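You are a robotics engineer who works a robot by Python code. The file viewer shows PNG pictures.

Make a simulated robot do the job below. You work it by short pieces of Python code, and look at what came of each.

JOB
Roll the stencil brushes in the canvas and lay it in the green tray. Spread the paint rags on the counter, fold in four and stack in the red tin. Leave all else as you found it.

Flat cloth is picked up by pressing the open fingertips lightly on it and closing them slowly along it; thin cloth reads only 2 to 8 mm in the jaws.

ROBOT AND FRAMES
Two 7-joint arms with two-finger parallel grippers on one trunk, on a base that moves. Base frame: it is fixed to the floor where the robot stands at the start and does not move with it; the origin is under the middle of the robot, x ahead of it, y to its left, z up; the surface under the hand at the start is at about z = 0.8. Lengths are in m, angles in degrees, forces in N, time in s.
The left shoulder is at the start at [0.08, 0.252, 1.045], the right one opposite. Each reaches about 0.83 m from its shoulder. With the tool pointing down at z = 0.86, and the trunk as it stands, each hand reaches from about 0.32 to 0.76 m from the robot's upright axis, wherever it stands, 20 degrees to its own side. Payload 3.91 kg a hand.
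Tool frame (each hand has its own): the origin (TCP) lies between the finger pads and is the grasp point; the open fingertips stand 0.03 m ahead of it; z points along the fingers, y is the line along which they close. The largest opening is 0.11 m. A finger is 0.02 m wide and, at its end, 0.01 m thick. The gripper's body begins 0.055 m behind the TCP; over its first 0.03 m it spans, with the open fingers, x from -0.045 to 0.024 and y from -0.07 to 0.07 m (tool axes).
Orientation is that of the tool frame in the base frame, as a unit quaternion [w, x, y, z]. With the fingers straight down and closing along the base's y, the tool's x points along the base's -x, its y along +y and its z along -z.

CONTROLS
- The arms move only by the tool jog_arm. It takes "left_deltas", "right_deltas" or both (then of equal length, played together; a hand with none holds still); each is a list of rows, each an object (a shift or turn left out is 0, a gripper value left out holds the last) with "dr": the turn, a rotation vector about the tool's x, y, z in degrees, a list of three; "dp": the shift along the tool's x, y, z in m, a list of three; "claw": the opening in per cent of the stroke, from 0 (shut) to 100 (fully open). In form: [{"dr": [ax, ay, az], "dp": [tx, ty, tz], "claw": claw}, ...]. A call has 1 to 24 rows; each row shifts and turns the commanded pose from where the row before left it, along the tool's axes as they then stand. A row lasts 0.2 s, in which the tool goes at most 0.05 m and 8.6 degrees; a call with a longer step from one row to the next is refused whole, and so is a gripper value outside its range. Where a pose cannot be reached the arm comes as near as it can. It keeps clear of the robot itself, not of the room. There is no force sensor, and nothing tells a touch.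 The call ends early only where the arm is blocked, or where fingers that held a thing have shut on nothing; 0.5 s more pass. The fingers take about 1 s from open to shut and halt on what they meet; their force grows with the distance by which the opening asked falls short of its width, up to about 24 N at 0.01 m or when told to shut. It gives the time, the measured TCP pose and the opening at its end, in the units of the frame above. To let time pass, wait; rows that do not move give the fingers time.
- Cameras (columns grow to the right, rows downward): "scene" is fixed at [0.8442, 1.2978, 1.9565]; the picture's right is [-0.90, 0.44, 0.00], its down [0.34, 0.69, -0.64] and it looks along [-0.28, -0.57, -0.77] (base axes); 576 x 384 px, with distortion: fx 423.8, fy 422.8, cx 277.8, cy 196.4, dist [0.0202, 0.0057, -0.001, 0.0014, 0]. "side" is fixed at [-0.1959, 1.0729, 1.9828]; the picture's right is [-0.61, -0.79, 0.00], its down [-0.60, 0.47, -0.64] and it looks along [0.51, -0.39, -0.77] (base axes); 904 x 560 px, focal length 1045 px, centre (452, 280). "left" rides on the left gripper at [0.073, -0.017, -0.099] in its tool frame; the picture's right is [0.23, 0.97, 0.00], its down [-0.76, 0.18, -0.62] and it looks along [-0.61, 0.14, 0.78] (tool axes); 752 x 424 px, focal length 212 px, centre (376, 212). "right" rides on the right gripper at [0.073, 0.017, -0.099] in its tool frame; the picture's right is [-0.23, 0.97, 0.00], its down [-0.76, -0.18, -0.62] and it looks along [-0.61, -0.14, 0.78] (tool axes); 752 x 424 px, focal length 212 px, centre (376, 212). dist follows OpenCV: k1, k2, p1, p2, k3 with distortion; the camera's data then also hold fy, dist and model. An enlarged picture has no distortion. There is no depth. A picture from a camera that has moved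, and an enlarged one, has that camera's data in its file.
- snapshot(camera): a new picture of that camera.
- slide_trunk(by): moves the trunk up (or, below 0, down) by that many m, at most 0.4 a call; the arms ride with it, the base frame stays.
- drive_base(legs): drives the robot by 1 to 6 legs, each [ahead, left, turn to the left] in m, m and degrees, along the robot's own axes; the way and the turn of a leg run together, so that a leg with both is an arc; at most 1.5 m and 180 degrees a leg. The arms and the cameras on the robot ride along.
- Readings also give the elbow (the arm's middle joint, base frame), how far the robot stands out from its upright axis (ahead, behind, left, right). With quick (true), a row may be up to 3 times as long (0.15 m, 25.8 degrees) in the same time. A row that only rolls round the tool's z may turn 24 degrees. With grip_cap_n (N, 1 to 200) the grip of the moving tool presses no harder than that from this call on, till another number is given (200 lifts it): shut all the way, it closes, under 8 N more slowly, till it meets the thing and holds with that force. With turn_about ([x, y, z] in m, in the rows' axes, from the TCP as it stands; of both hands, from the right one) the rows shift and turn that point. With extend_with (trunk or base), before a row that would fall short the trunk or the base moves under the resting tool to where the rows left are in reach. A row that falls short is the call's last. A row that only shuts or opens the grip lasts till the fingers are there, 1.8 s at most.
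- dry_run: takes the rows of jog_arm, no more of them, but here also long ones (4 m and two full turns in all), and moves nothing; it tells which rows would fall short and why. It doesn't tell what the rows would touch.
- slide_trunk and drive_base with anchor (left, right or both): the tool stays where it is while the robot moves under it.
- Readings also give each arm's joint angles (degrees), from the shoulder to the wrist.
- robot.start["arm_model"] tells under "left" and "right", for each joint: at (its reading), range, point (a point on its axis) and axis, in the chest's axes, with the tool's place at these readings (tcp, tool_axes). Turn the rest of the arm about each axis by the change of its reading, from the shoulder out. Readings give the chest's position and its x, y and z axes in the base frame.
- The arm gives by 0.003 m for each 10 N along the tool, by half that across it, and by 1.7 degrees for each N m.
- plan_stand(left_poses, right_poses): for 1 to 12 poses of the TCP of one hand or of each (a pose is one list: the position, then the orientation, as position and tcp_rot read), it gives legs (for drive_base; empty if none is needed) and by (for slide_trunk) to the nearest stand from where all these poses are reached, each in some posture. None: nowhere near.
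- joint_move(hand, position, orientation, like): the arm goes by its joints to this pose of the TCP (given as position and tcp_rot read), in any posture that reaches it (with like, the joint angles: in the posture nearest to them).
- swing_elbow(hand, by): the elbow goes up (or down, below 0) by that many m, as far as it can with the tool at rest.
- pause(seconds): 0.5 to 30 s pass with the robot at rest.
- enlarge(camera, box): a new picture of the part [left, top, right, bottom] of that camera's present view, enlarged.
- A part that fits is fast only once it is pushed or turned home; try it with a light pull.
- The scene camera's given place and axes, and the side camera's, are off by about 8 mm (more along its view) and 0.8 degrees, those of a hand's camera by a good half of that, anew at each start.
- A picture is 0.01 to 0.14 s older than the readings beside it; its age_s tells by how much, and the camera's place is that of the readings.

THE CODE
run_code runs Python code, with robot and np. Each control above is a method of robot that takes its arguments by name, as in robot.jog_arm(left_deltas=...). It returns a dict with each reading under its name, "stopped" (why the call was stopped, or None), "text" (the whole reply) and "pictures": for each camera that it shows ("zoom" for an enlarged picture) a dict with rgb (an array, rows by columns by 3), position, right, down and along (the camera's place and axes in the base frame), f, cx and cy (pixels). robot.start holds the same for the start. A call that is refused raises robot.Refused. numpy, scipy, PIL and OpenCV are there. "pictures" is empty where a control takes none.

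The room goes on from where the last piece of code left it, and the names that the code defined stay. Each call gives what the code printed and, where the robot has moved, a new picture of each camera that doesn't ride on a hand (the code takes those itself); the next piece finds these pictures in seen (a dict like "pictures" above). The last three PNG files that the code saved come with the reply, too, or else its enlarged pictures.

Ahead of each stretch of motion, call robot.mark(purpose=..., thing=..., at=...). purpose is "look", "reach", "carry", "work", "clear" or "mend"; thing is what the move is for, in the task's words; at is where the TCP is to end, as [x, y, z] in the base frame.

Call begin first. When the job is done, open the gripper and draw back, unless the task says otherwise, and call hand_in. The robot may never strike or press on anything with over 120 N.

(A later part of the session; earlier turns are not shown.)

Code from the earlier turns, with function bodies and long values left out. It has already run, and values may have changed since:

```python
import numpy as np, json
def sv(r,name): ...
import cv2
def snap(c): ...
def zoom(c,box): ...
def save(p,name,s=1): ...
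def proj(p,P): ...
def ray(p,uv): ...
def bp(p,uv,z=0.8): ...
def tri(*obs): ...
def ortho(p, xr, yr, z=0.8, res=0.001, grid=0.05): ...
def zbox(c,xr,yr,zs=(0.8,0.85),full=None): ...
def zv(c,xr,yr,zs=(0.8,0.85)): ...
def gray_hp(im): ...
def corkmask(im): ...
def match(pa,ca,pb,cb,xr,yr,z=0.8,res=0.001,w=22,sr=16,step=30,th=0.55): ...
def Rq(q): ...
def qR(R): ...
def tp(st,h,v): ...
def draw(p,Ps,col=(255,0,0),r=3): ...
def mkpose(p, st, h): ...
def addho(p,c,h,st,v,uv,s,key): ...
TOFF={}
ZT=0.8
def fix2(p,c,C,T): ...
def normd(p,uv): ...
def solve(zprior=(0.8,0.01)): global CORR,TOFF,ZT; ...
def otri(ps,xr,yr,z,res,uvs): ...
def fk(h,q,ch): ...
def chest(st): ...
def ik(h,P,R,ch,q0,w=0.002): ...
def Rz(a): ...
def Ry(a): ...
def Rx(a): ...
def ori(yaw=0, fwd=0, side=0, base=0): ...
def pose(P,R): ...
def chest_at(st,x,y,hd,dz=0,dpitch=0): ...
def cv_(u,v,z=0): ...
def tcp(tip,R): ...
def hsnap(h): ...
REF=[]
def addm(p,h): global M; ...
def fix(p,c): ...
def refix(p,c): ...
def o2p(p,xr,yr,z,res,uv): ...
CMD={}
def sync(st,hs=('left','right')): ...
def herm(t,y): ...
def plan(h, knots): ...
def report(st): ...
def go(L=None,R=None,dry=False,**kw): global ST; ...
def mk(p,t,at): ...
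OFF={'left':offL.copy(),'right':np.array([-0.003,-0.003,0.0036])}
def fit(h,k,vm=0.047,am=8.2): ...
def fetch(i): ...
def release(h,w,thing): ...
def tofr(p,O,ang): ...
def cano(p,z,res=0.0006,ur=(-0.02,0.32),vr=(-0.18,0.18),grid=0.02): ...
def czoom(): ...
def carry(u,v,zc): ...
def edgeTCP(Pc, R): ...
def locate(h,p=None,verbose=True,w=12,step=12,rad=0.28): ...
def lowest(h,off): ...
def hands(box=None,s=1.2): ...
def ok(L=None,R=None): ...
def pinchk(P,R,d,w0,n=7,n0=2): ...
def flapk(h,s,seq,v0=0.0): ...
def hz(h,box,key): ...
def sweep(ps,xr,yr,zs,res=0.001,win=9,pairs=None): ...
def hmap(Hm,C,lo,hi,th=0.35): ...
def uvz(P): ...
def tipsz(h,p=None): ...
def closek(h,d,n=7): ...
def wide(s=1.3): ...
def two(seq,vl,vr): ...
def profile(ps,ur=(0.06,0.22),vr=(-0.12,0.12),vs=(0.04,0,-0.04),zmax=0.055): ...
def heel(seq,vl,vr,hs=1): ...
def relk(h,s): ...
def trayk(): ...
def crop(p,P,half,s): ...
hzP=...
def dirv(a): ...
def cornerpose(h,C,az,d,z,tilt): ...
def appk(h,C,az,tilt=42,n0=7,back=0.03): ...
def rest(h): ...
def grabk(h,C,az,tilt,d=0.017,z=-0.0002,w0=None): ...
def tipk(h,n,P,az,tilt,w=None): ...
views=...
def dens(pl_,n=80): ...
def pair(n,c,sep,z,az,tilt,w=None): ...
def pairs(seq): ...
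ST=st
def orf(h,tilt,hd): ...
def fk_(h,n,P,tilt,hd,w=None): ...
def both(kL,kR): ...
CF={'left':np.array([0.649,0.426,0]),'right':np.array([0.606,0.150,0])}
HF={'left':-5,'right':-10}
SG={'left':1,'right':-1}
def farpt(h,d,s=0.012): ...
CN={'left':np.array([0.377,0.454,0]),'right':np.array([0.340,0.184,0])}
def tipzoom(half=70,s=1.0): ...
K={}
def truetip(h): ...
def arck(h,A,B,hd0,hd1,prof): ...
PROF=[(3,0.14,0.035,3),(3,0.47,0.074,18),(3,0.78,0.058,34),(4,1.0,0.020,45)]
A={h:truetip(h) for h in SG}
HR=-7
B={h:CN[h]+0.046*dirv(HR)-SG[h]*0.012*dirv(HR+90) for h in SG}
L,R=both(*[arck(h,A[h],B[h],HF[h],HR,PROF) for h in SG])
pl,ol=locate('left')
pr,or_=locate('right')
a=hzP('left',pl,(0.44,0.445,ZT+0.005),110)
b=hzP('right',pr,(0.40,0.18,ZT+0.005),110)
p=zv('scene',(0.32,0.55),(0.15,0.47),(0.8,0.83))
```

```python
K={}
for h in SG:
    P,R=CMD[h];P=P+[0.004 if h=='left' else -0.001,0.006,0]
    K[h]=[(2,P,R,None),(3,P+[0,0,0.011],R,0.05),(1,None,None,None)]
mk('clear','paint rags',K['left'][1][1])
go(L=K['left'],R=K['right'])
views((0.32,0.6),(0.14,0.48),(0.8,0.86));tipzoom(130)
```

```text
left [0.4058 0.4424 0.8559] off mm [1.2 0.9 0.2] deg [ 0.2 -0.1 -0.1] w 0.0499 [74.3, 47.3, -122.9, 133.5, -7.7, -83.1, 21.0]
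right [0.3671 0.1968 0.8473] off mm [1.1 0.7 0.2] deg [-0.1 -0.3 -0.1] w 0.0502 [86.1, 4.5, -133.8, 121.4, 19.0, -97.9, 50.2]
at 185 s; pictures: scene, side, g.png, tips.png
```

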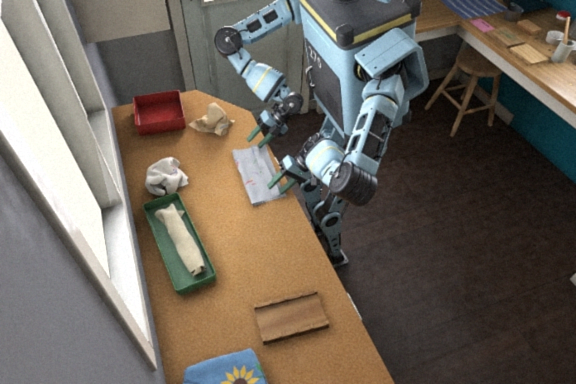

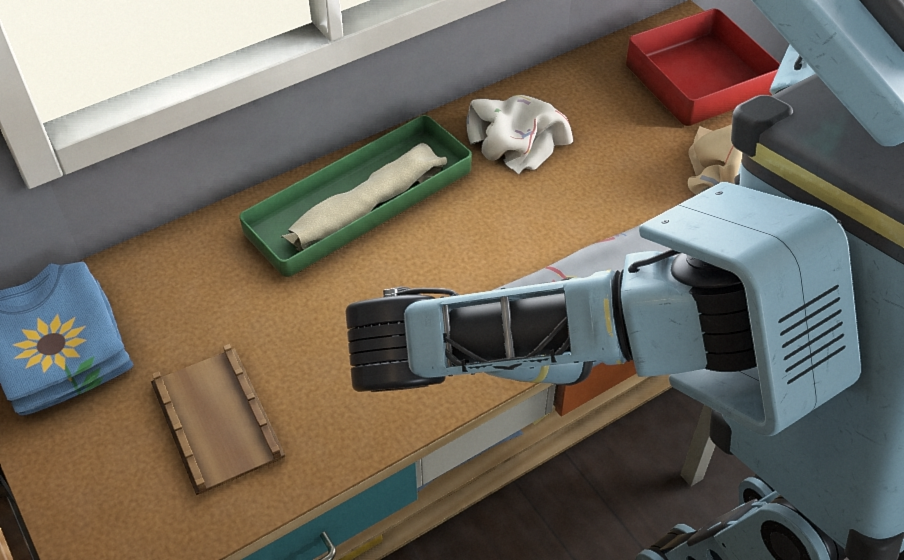

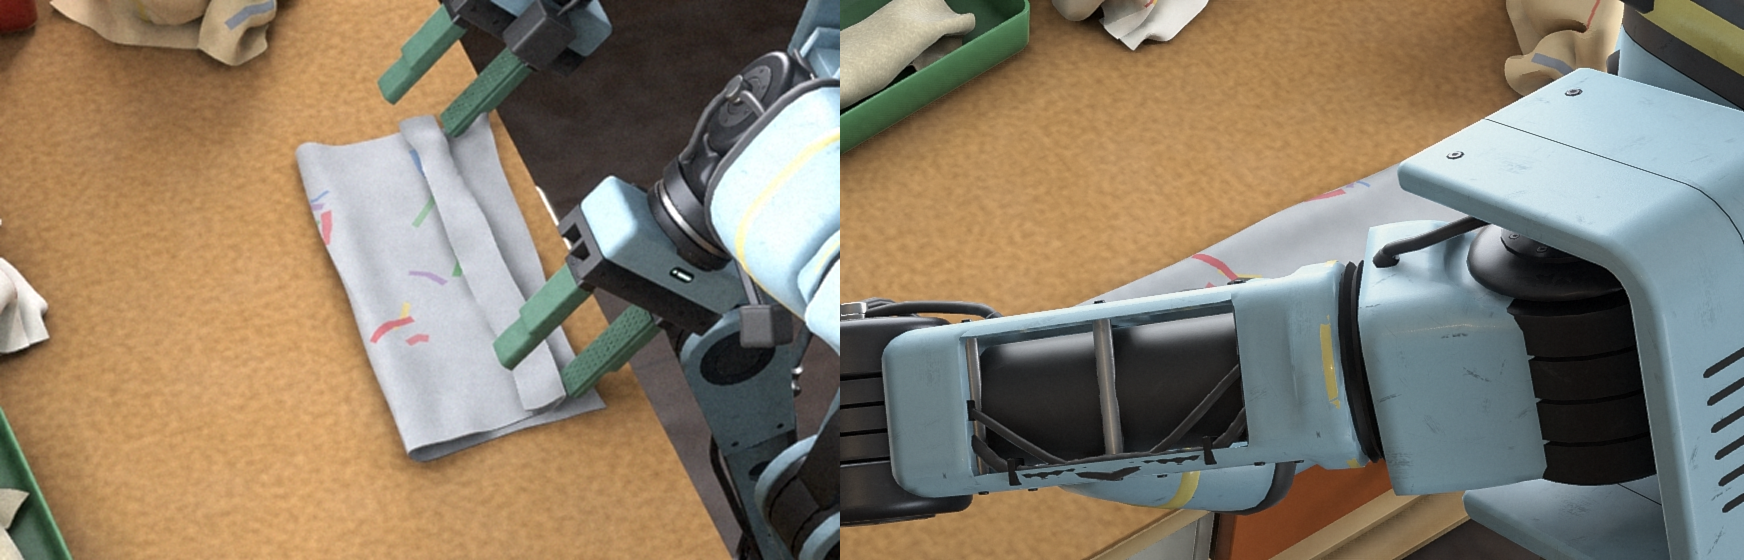

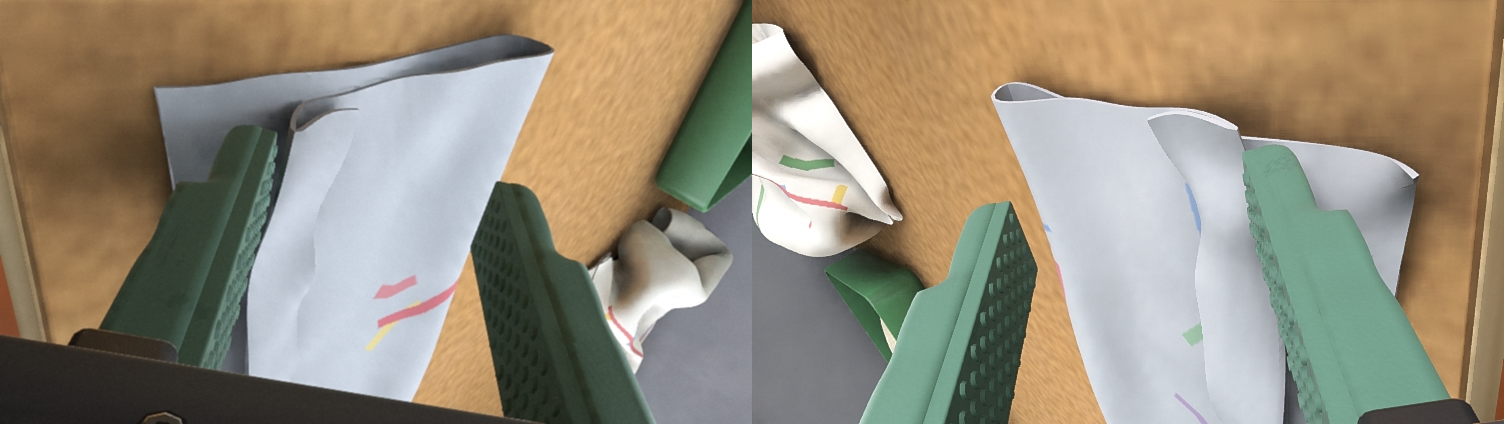

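```python
p=zv('scene',(0.32,0.55),(0.15,0.47),(0.8,0.83))
save(ortho(p,(0.30,0.56),(0.12,0.50),ZT+0.010,0.0004,0.02),'o')
pl=fix(hsnap('left'),'left');pr,_=locate('right')
TOFF[pl['key']]=np.r_[OFF['left'],0,0,0];pl=fix(pl,'left')
save(np.hstack([ortho(pl,(0.35,0.53),(0.33,0.48),ZT+0.010,0.0003,0.02),ortho(pr,(0.32,0.50),(0.16,0.31),ZT+0.010,0.0003,0.02)]),'o2')
print([(xr,yr) for xr,yr,_ in REF])
```

```text
right n 345 tip offset mm [2.  0.6 5.9] rot [-0.1  -0.31 -0.67] sd [0.2 0.2 0.2] rms 0.11
Traceback (most recent call last):
  File "code95", line 5, in <module>
    save(np.hstack([ortho(pl,(0.35,0.53),(0.33,0.48),ZT+0.010,0.0003,0.02),ortho(pr,(0.32,0.50),(0.16,0.31),ZT+0.010,0.0003,0.02)]),'o2')
         ~~~~~~~~~^^^^^^^^^^^^^^^^^^^^^^^^^^^^^^^^^^^^^^^^^^^^^^^^^^^^^^^^^^^^^^^^^^^^^^^^^^^^^^^^^^^^^^^^^^^^^^^^^^^^^^^^^^^^^^^^^
ValueError: all the input array dimensions except for the concatenation axis must match exactly, but along dimension 0, the array at index 0 has size 601 and the array at index 1 has size 600
at 185 s; pictures: o.png
```

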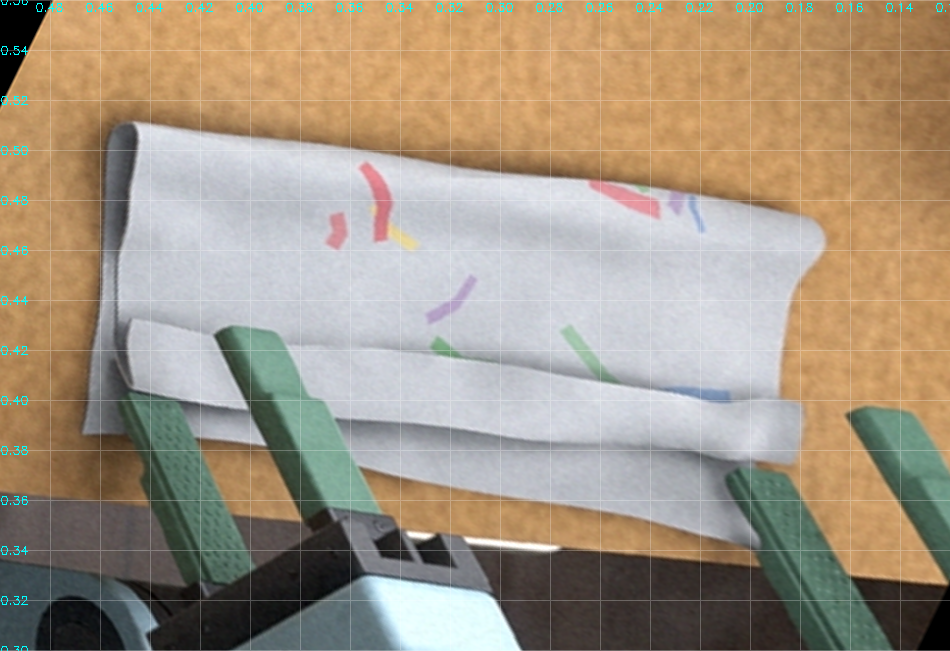

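```python
print([(xr,yr) for xr,yr,_ in REF])
for xr,yr in[((0.40,0.56),(0.50,0.66)),((0.54,0.69),(0.31,0.52)),((0.52,0.63),(0.11,0.30))]:
    REF.append((xr,yr,zoom('scene',zbox('scene',xr,yr))))
HP={'left':np.array([0.443,0.415,0]),'right':np.array([0.418,0.226,0])}
K={}
for h in SG:
    P,R=CMD[h];t=truetip(h);q=HP[h]
    K[h]=[fk_(h,3,(t[0]-0.002,t[1],0.052),28,HR,0.035),fk_(h,3,(q[0],q[1],0.04),6,HR,0.008),fk_(h,2,(q[0],q[1],0.02),0,HR,0.0)]
L,R=both(K['left'],K['right']);print([k[0] for k in L])
if ok(L,R):
    mk('mend','paint rags',L[-1][1]);go(L=L,R=R)
    pl,ol=tipsz('left');pr,or_=tipsz('right');tipzoom(130)
```

```text
[((0.3, 0.65), (-0.3, 0.1)), ((0.6, 0.9), (-0.3, 0.15)), ((0.3, 0.75), (0.05, 0.42)), ((0.35, 0.7), (0.62, 1.1)), ((0.65, 0.95), (0.6, 0.95)), ((0.33, 0.75), (0.3, 0.76))]
[3, 4, 2]
left [0.4448 0.4121 0.854 ] off mm [1.3 0.6 0.5] deg [-0.1 -0.2  0. ] w 0.0 [89.7, 38.9, -112.7, 112.6, 68.2, -66.4, -11.7]
right [0.4205 0.223  0.8454] off mm [ 1.5 -0.2  0.5] deg [ 0.1 -0.2  0. ] w 0.0 [91.6, 12.1, -116.0, 99.8, 74.0, -64.5, 5.6]
left n 411 tip offset mm [-2.3  0.2 -2. ] rot [ 0.05  0.31 -0.53] sd [0.2 0.2 0.2] rms 0.11
left tip corner heights [[0.0208, 0.0208], [0.0208, 0.0208]]
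right n 369 tip offset mm [1.5 0.9 6.2] rot [-0.32  0.04 -0.19] sd [0.2 0.3 0.2] rms 0.12
right tip corner heights [[0.0205, 0.0204], [0.0205, 0.0204]]
at 187 s; pictures: scene, side, tips.png
```

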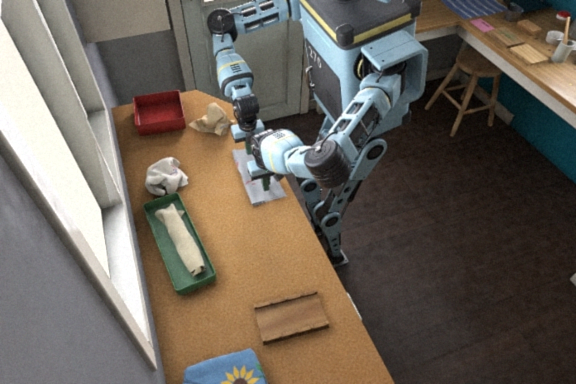

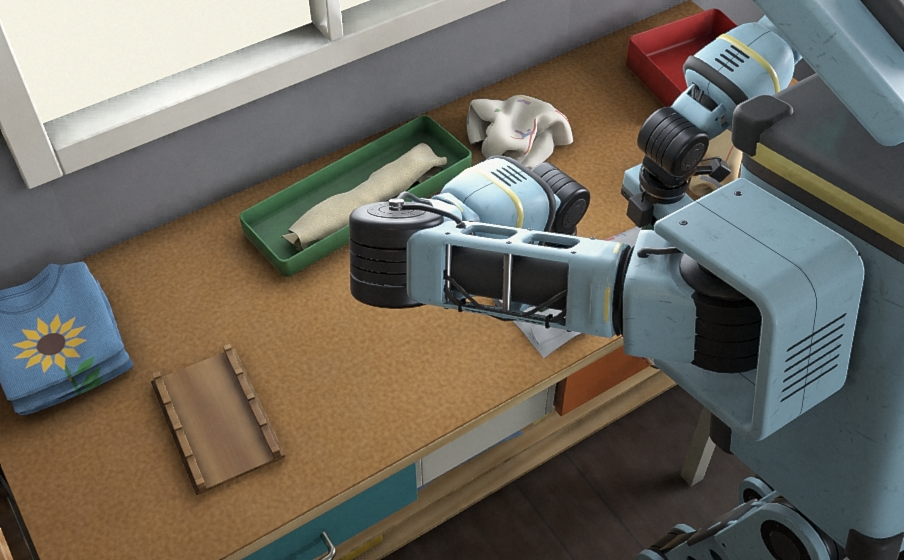

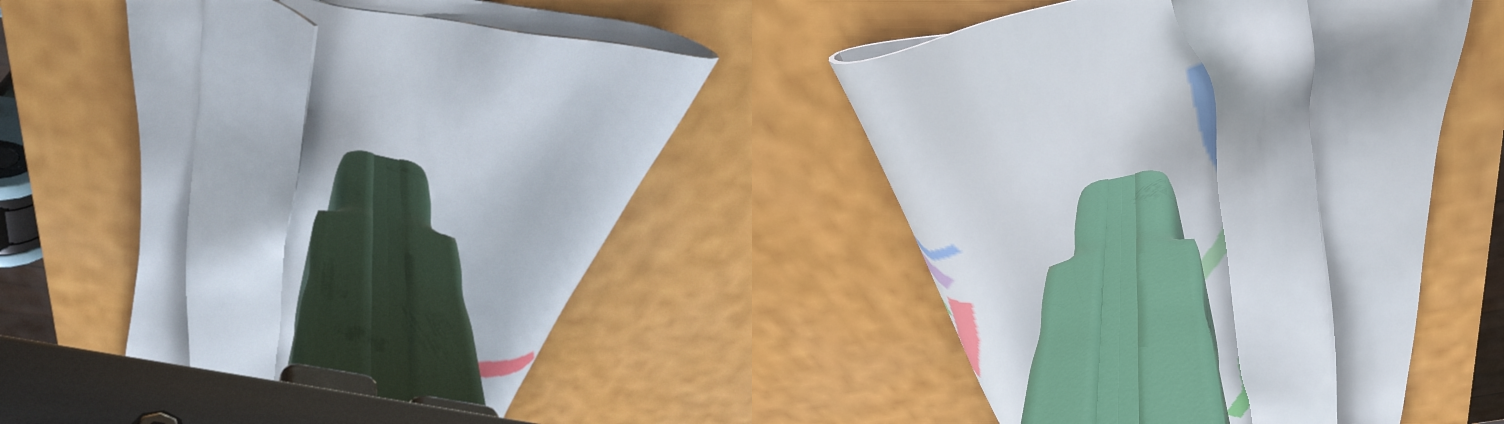

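```python
OFF['left']=ol.copy();OFF['right']=or_.copy()
K={}
for h in SG:
    q=HP[h];_,P,R,_=fk_(h,0,(q[0],q[1],0.0038),0,HR);d=-0.032*dirv(HR)
    K[h]=[(3,P,R,None),(1,None,None,None)]+[(1,P+d*(i+1)/8,R,0.064*(i+1)/8) for i in range(8)]
mk('work','paint rags',K['left'][-1][1]);go(L=K['left'],R=K['right'])
views((0.32,0.6),(0.14,0.48),(0.8,0.86));tipzoom(160)
```

```text
left [0.4147 0.4196 0.8371] off mm [1.2 0.9 0.1] deg [-0.  -0.5  0. ] w 0.0638 [86.7, 40.5, -114.1, 116.7, 62.3, -66.3, -7.3]
right [0.386  0.2295 0.8292] off mm [1.2 0.5 0.5] deg [ 0.2 -0.4  0.1] w 0.0636 [89.0, 11.4, -117.4, 103.7, 68.8, -64.9, 12.0]
at 190 s; pictures: scene, side, g.png, tips.png
```

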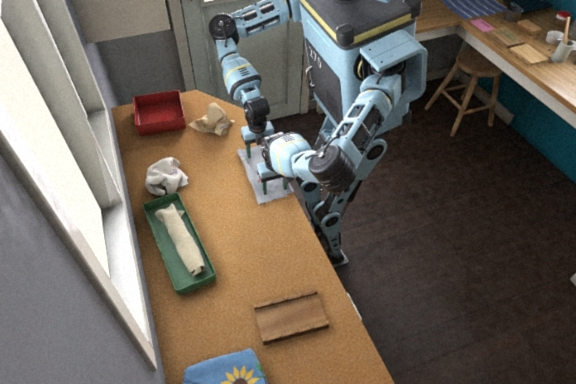

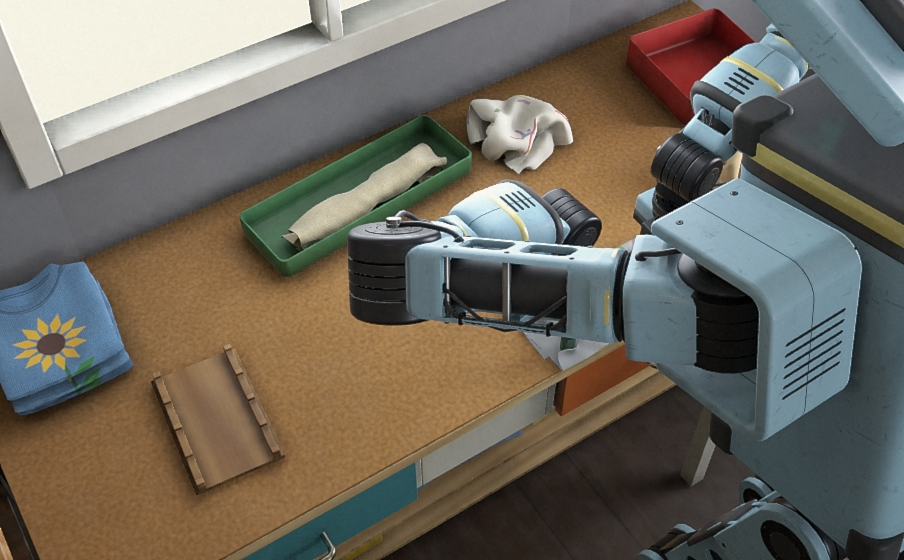

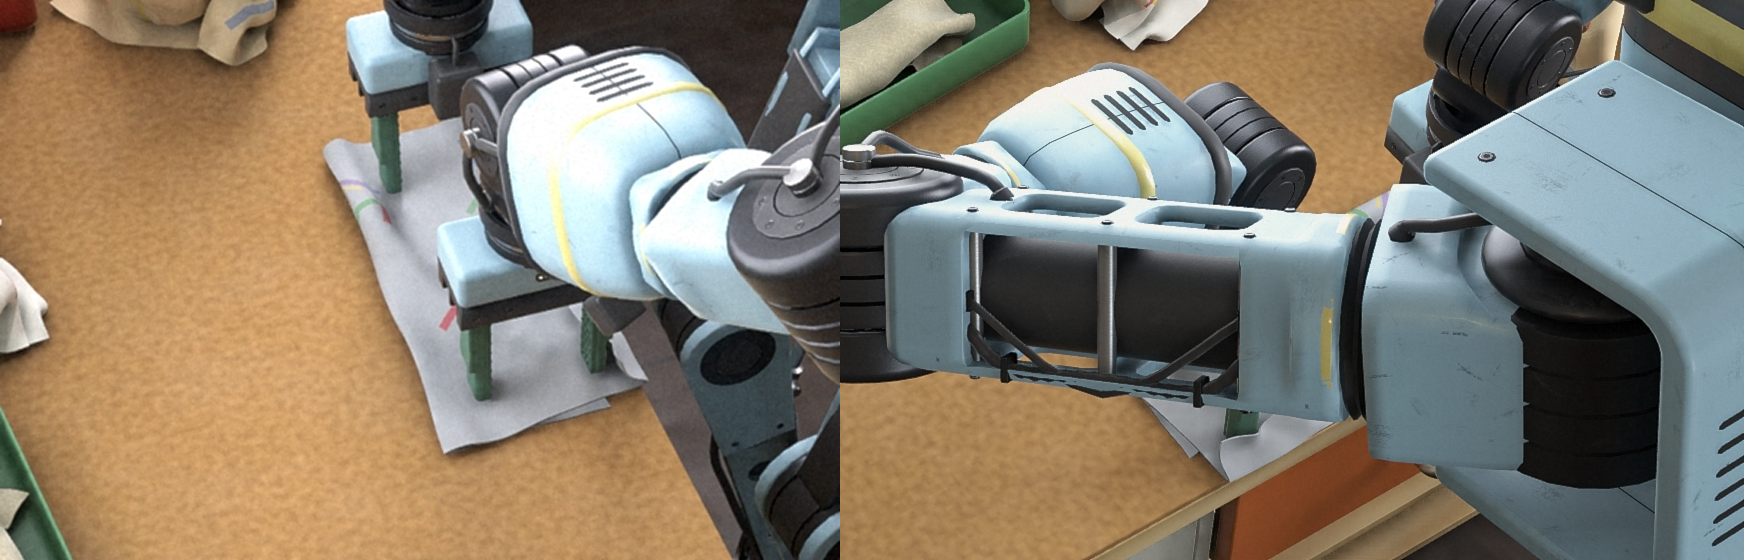

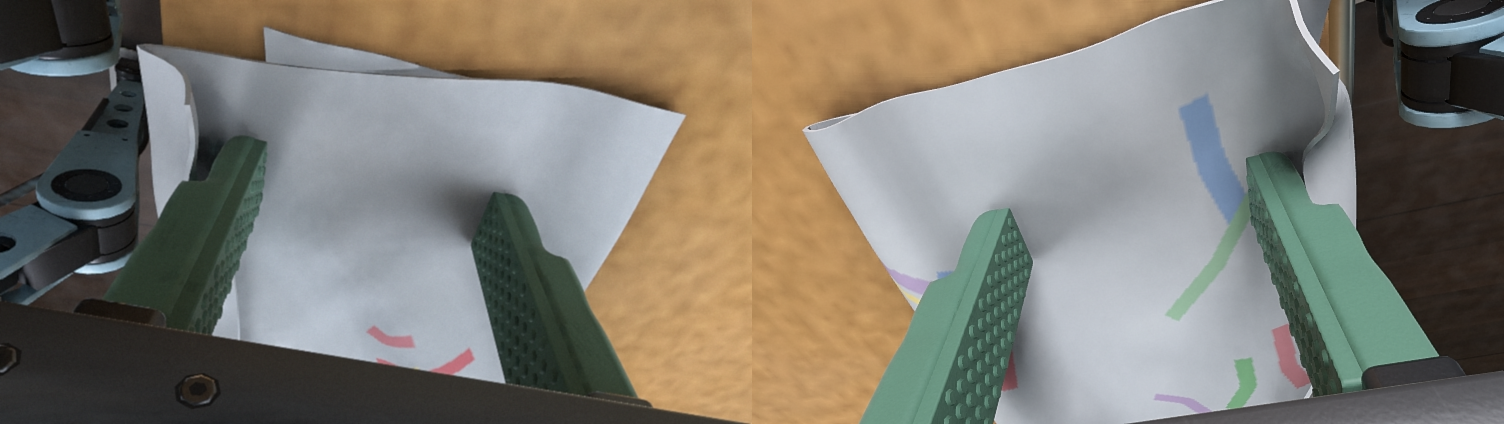

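```python
pl,ol=tipsz('left');pr,or_=tipsz('right')
def hs(ims):
    H=min(i.shape[0] for i in ims);return np.hstack([i[:H] for i in ims])
save(hs([ortho(pl,(0.32,0.52),(0.33,0.49),ZT+0.004,0.0003,0.02),ortho(pr,(0.29,0.49),(0.15,0.31),ZT+0.004,0.0003,0.02)]),'o2')
a=zv('side',(0.34,0.40),(0.40,0.47),(0.8,0.83));b=zv('scene',(0.34,0.50),(0.42,0.47),(0.8,0.83))
save(np.hstack([a['rgb'],cv2.resize(b['rgb'],(840,560),interpolation=cv2.INTER_CUBIC)]),'g')
hands()
```

```text
left n 275 tip offset mm [-3.1  0.1 -1.2] rot [ 0.02  0.44 -0.57] sd [0.3 0.3 0.4] rms 0.11
left tip corner heights [[0.0047, 0.0047], [0.0048, 0.0048]]
right n 228 tip offset mm [1.8 0.8 6. ] rot [-0.36  0.   -0.2 ] sd [0.3 0.4 0.4] rms 0.1
right tip corner heights [[0.0043, 0.0043], [0.0038, 0.0038]]
at 190 s; pictures: o2.png, g.png, hands.png
```

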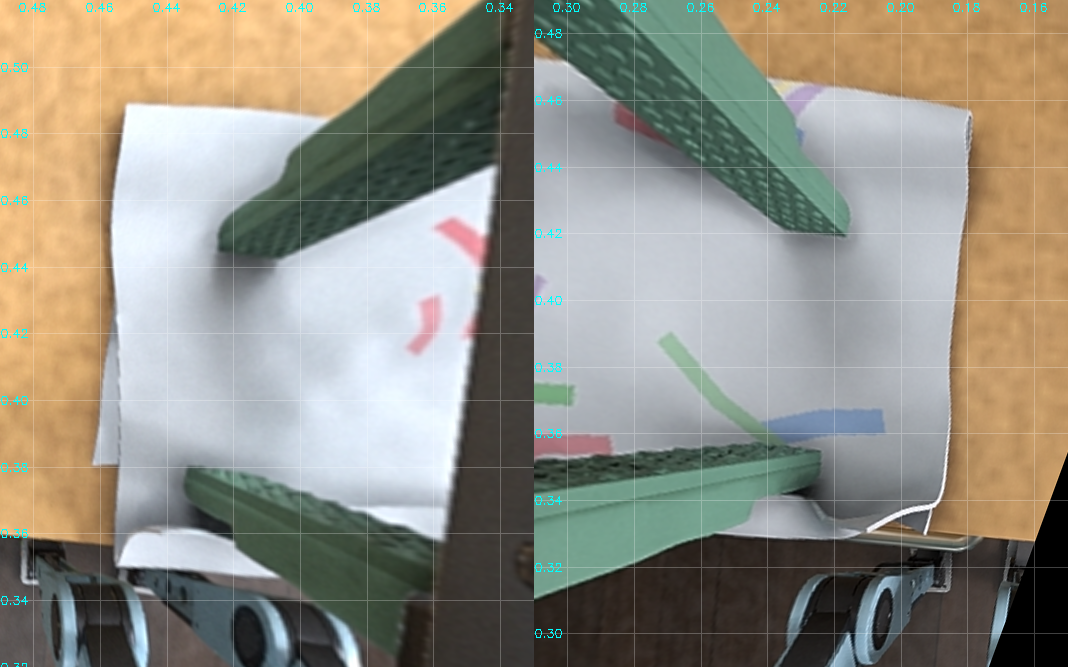

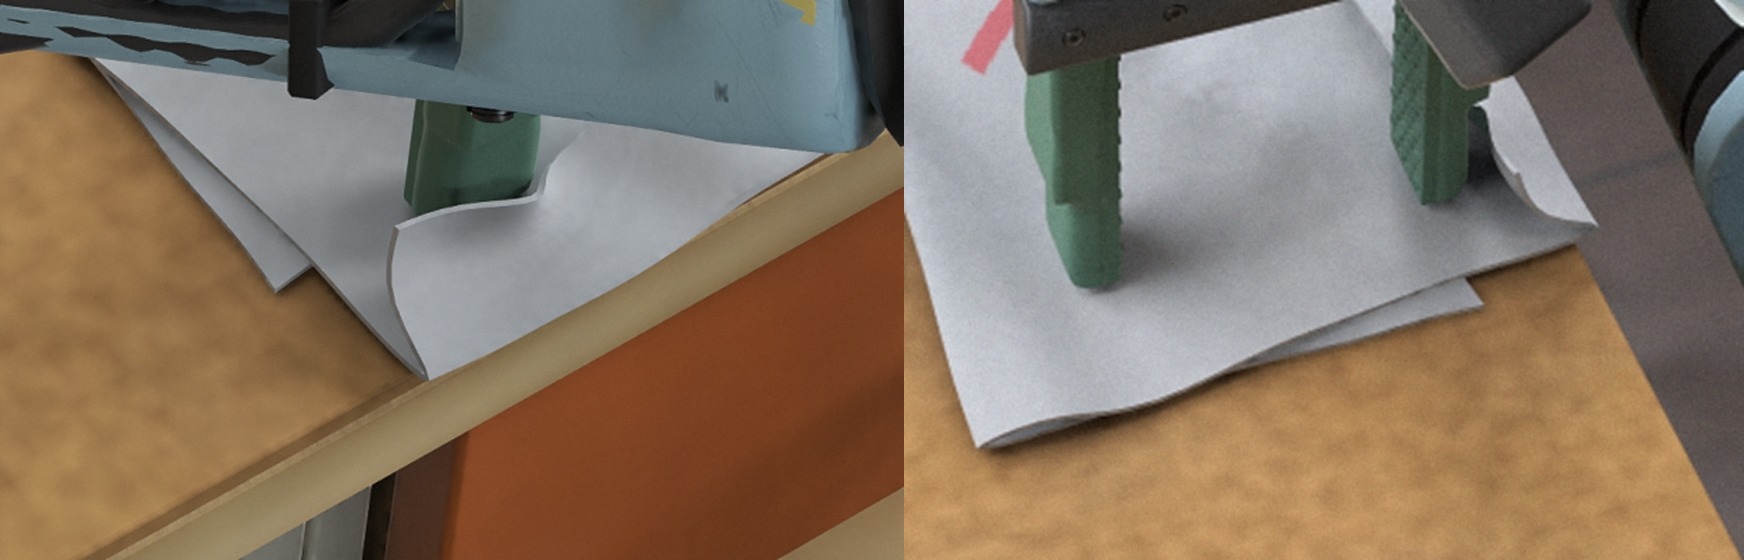

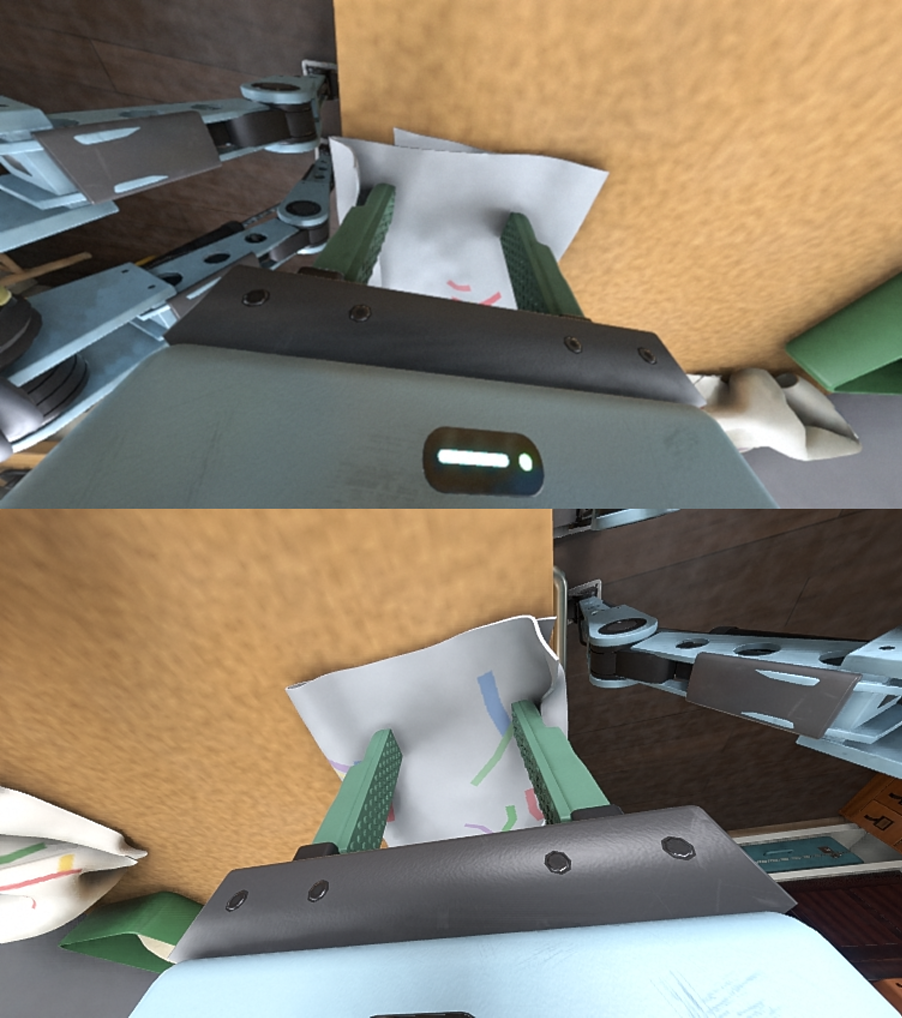

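```python
K={}
for h,dz in(('left',-0.0032),('right',-0.0027)):
    P,R=CMD[h];P=P+[0,0,dz];d=-0.016*dirv(HR)
    K[h]=[(2,P,R,None),(1,None,None,None)]+[(1,P+d*(i+1)/5,R,0.064+0.032*(i+1)/5) for i in range(5)]
mk('mend','paint rags',K['left'][-1][1]);go(L=K['left'],R=K['right'])
a=zv('side',(0.31,0.40),(0.38,0.47),(0.78,0.83));b=zv('scene',(0.32,0.50),(0.20,0.47),(0.8,0.83))
save(np.hstack([a['rgb'],cv2.resize(b['rgb'],(840,560),interpolation=cv2.INTER_CUBIC)]),'g')
hands()
```

```text
left [0.4003 0.4214 0.8355] off mm [2.6 0.7 1.7] deg [ 0.  -0.9  0.1] w 0.0959 [86.7, 40.8, -115.8, 119.2, 59.8, -66.2, -4.2]
right [0.372  0.2315 0.8273] off mm [3.1 0.6 1.3] deg [ 0.1 -1.  -0.3] w 0.0964 [88.2, 11.2, -117.9, 105.9, 66.2, -65.6, 15.6]
at 193 s; pictures: scene, side, g.png, hands.png
```

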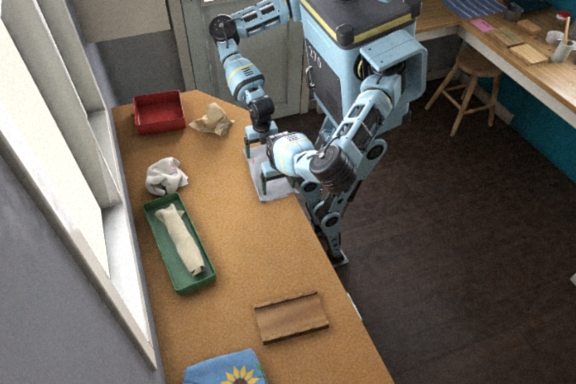

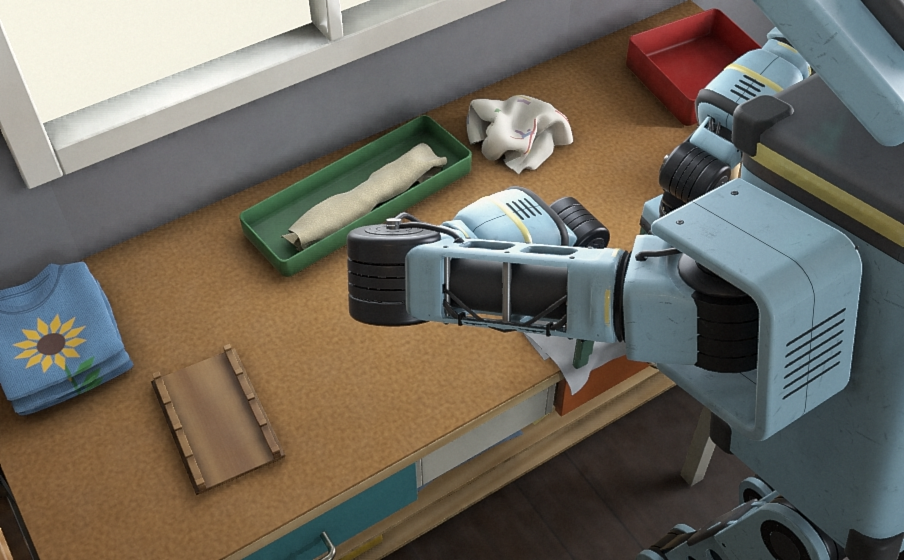

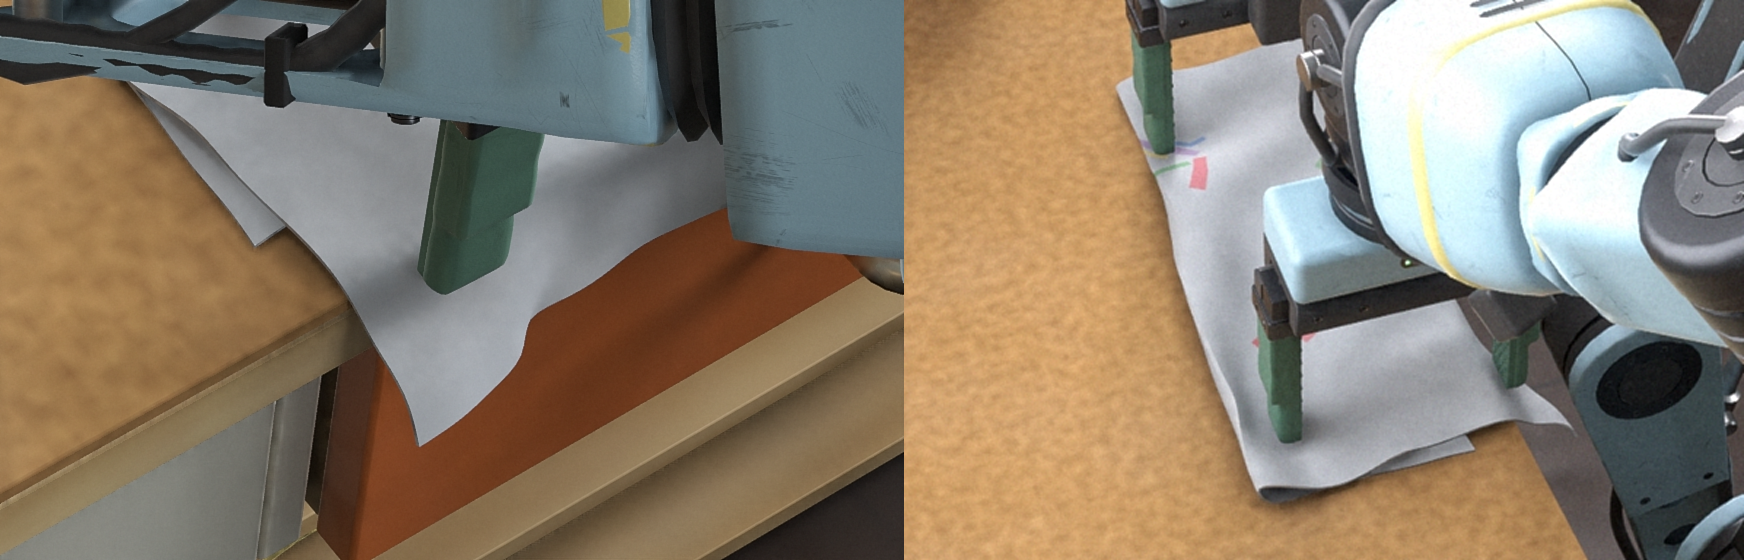

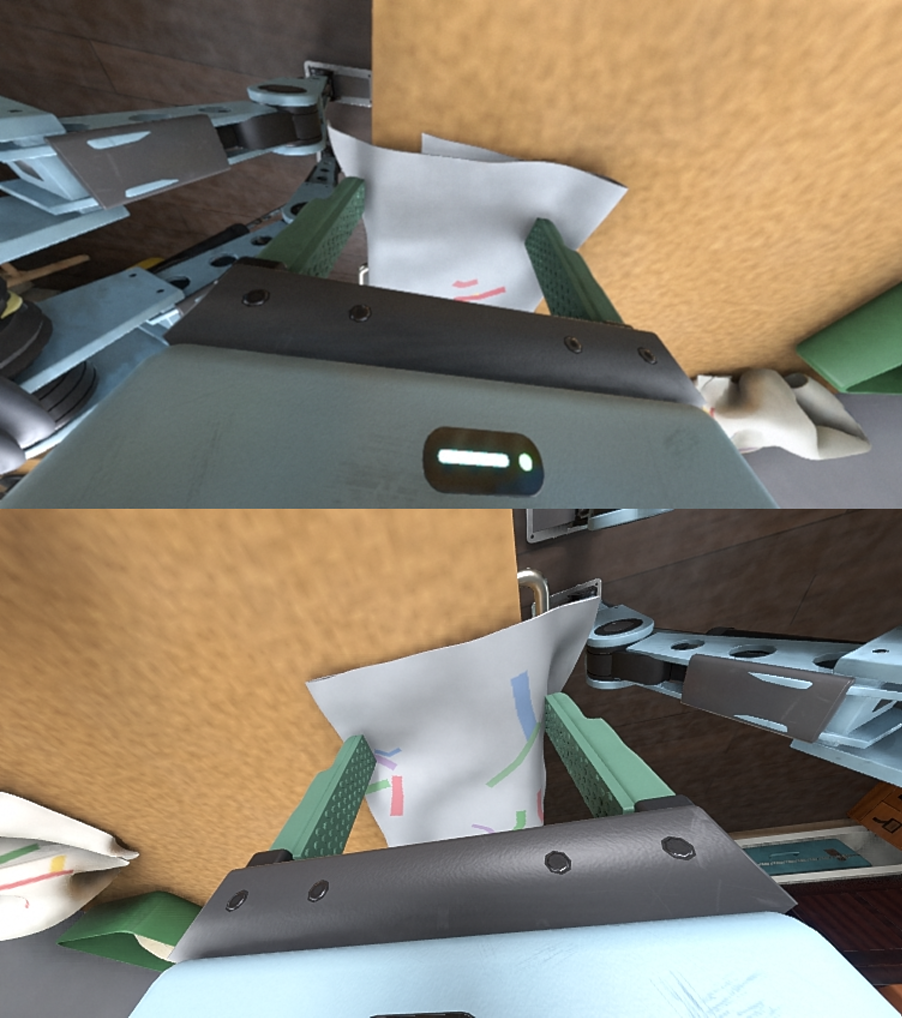

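```python
K={}
for h in SG:
    P,R=CMD[h]
    K[h]=[(2,P+[0,0,0.008],R,None),(3,P+[0.001,0,0.008],R,0.04),(2,P+[0.001,0,0.0005],R,None),(1,None,None,None),(7,P+[0.001,0,0.0005]+0.05*dirv(HR),R,None)]
mk('mend','paint rags',K['left'][-1][1]);go(L=K['left'],R=K['right'])
a=zv('side',(0.33,0.45),(0.38,0.47),(0.78,0.83));b=zv('scene',(0.32,0.52),(0.20,0.47),(0.8,0.83))
save(np.hstack([a['rgb'],cv2.resize(b['rgb'],(840,560),interpolation=cv2.INTER_CUBIC)]),'g')
pl,ol=tipsz('left');pr,or_=tipsz('right')
save(hs([ortho(pl,(0.33,0.53),(0.33,0.49),ZT+0.004,0.0003,0.02),ortho(pr,(0.30,0.50),(0.15,0.31),ZT+0.004,0.0003,0.02)]),'o2')
```

```text
left [0.448  0.4152 0.8368] off mm [-0.3  0.6  2.5] deg [0. 0. 0.] w 0.0398 [87.8, 38.4, -113.0, 109.9, 67.3, -65.2, -13.1]
right [0.4199 0.2254 0.8281] off mm [0.4 0.6 1.6] deg [ 0.1 -0.3 -0.1] w 0.0403 [89.4, 11.4, -116.4, 97.5, 72.5, -63.8, 5.2]
left n 297 tip offset mm [-2.7  0.4 -1.8] rot [ 0.06  0.3  -0.56] sd [0.2 0.3 0.3] rms 0.12
left tip corner heights [[0.0039, 0.0039], [0.0037, 0.0037]]
right n 257 tip offset mm [1.4 1.  6.2] rot [-0.33  0.04 -0.2 ] sd [0.2 0.3 0.3] rms 0.11
right tip corner heights [[0.0032, 0.0032], [0.003, 0.003]]
at 197 s; pictures: scene, side, g.png, o2.png
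```

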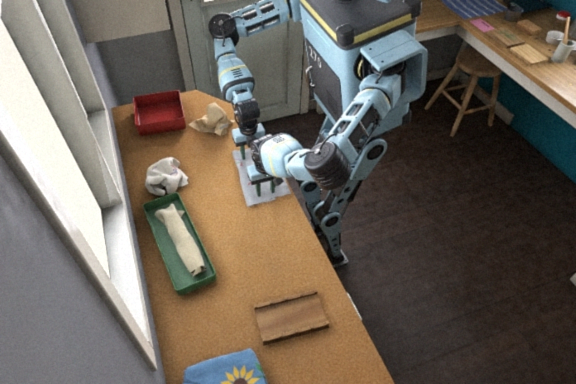

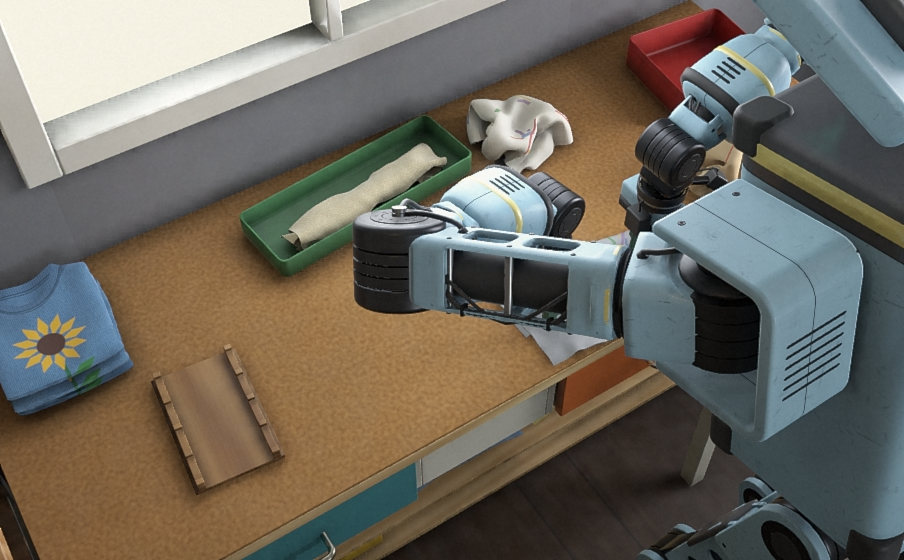

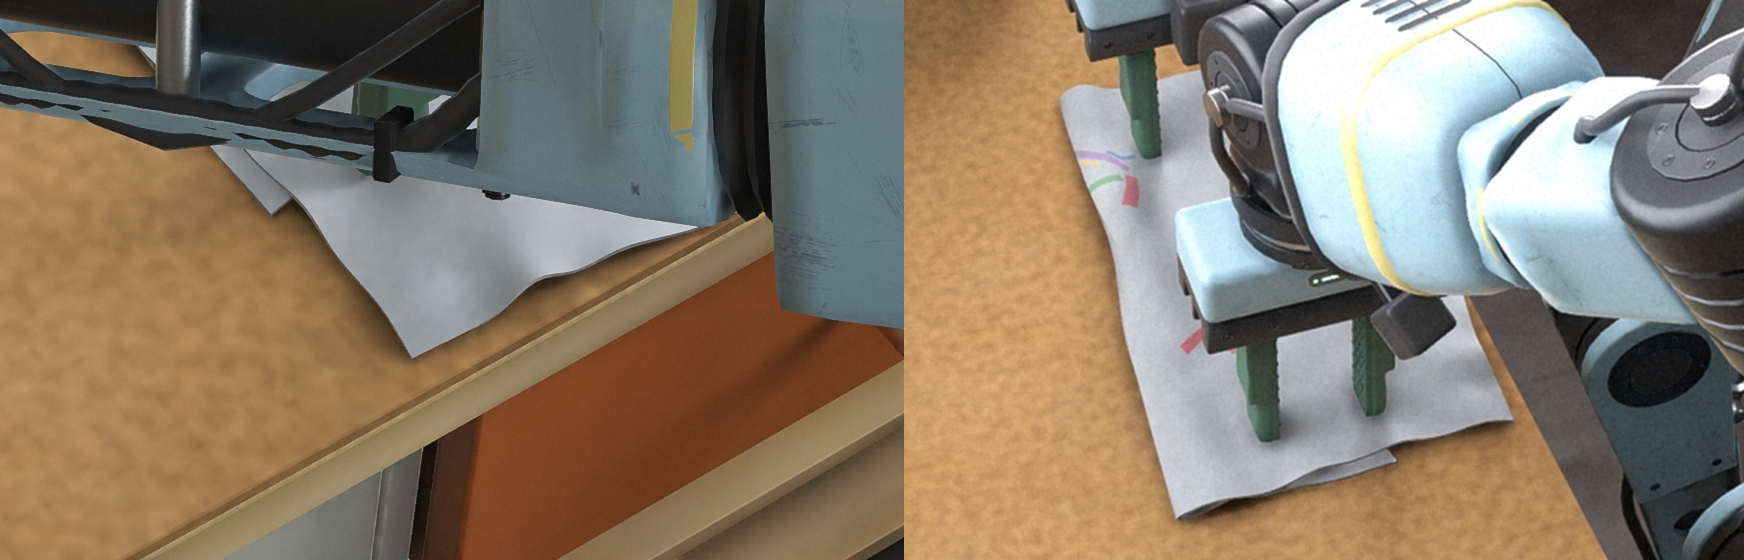

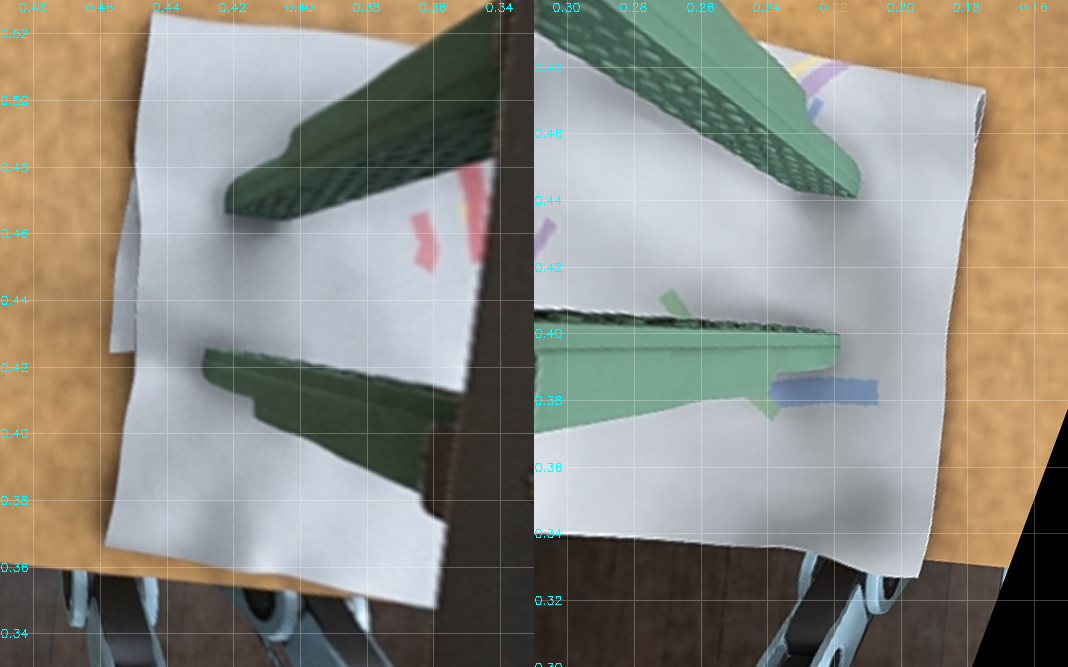

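```python
K={}
for h,dz,d in(('left',0.0022,0.028),('right',0.0014,0.028)):
    P,R=CMD[h]
    K[h]=[(1,P+[0,0,dz],R,None),(1,None,None,None),(5,P+[0,0,dz]+d*dirv(HR),R,None)]
mk('mend','paint rags',K['left'][-1][1]);go(L=K['left'],R=K['right'])
def look2(xl,yl,xr,yr,z=0.004,res=0.0003):
    global pl,pr,ol,or_
    pl,ol=locate('left');pr,or_=locate('right')
    save(hs([ortho(pl,xl,yl,ZT+z,res,0.02),ortho(pr,xr,yr,ZT+z,res,0.02)]),'o2')
look2((0.36,0.57),(0.33,0.49),(0.32,0.53),(0.15,0.31));print(lowest('left',ol),lowest('right',or_))
```

```text
left [0.4781 0.4122 0.8375] off mm [2.  1.1 1. ] deg [-0.  -0.2  0. ] w 0.0396 [88.8, 36.4, -112.6, 103.9, 71.0, -63.9, -17.8]
right [0.4488 0.2213 0.829 ] off mm [ 1.5 -0.1  1.1] deg [-0.  -0.5 -0.1] w 0.04 [89.3, 11.1, -115.1, 92.3, 74.9, -63.6, -0.4]
left n 288 tip offset mm [-2.4  0.7 -2.1] rot [ 0.15  0.2  -0.56] sd [0.2 0.2 0.3] rms 0.13
right n 267 tip offset mm [0.9 1.1 6.3] rot [-0.3   0.09 -0.19] sd [0.2 0.3 0.3] rms 0.12
[4.2, 4.3] [4.3, 3.9]
at 199 s; pictures: scene, side, o2.png
```

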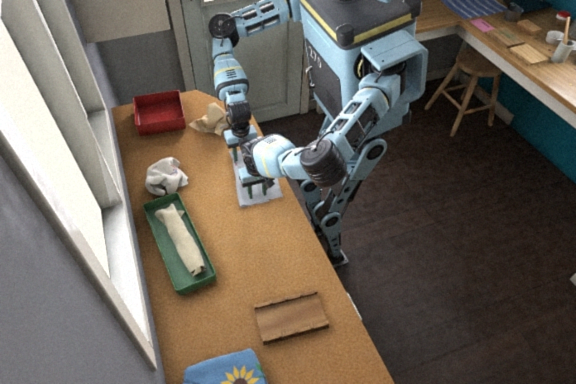

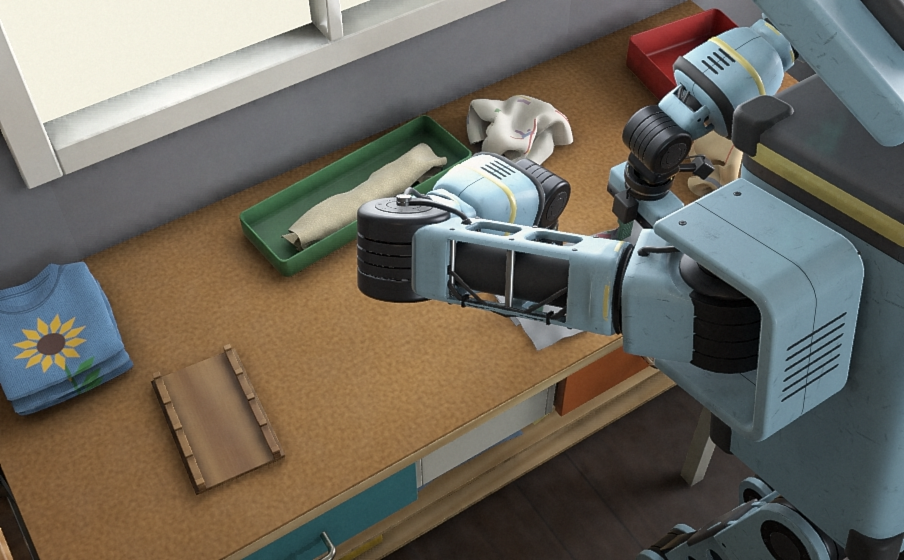

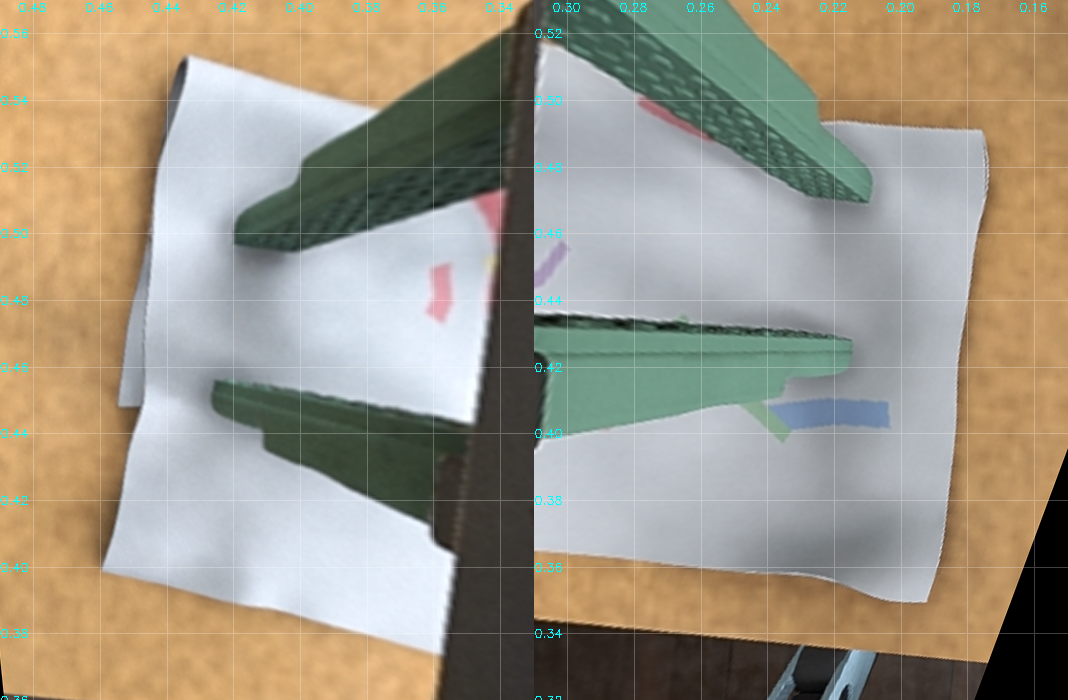

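```python
K={}
for h,dz,d in(('left',0.0008,0.02),('right',0.0005,0.024)):
    P,R=CMD[h]
    K[h]=[(1,P+[0,0,dz],R,None),(4,P+[0,0,dz]+d*dirv(HR),R,None)]
mk('mend','paint rags',K['left'][-1][1]);go(L=K['left'],R=K['right'])
look2((0.38,0.59),(0.33,0.49),(0.33,0.54),(0.15,0.31));print(lowest('left',ol),lowest('right',or_))
```

```text
left [0.4972 0.4089 0.8377] off mm [1.3 0.2 0.4] deg [-0.2  0.   0. ] w 0.0396 [88.8, 35.0, -111.6, 99.8, 73.4, -63.9, -21.3]
right [0.4721 0.2186 0.8291] off mm [1.  0.1 0.7] deg [ 0.  -0.6 -0.2] w 0.04 [89.8, 10.3, -114.9, 87.5, 77.8, -62.9, -5.1]
left n 263 tip offset mm [-2.3  1.2 -2.2] rot [ 0.17  0.12 -0.56] sd [0.2 0.3 0.2] rms 0.13
right n 256 tip offset mm [0.7 1.4 6.3] rot [-0.28  0.12 -0.2 ] sd [0.2 0.3 0.2] rms 0.13
[4.3, 4.3] [4.4, 3.9]
at 200 s; pictures: scene, side, o2.png
```

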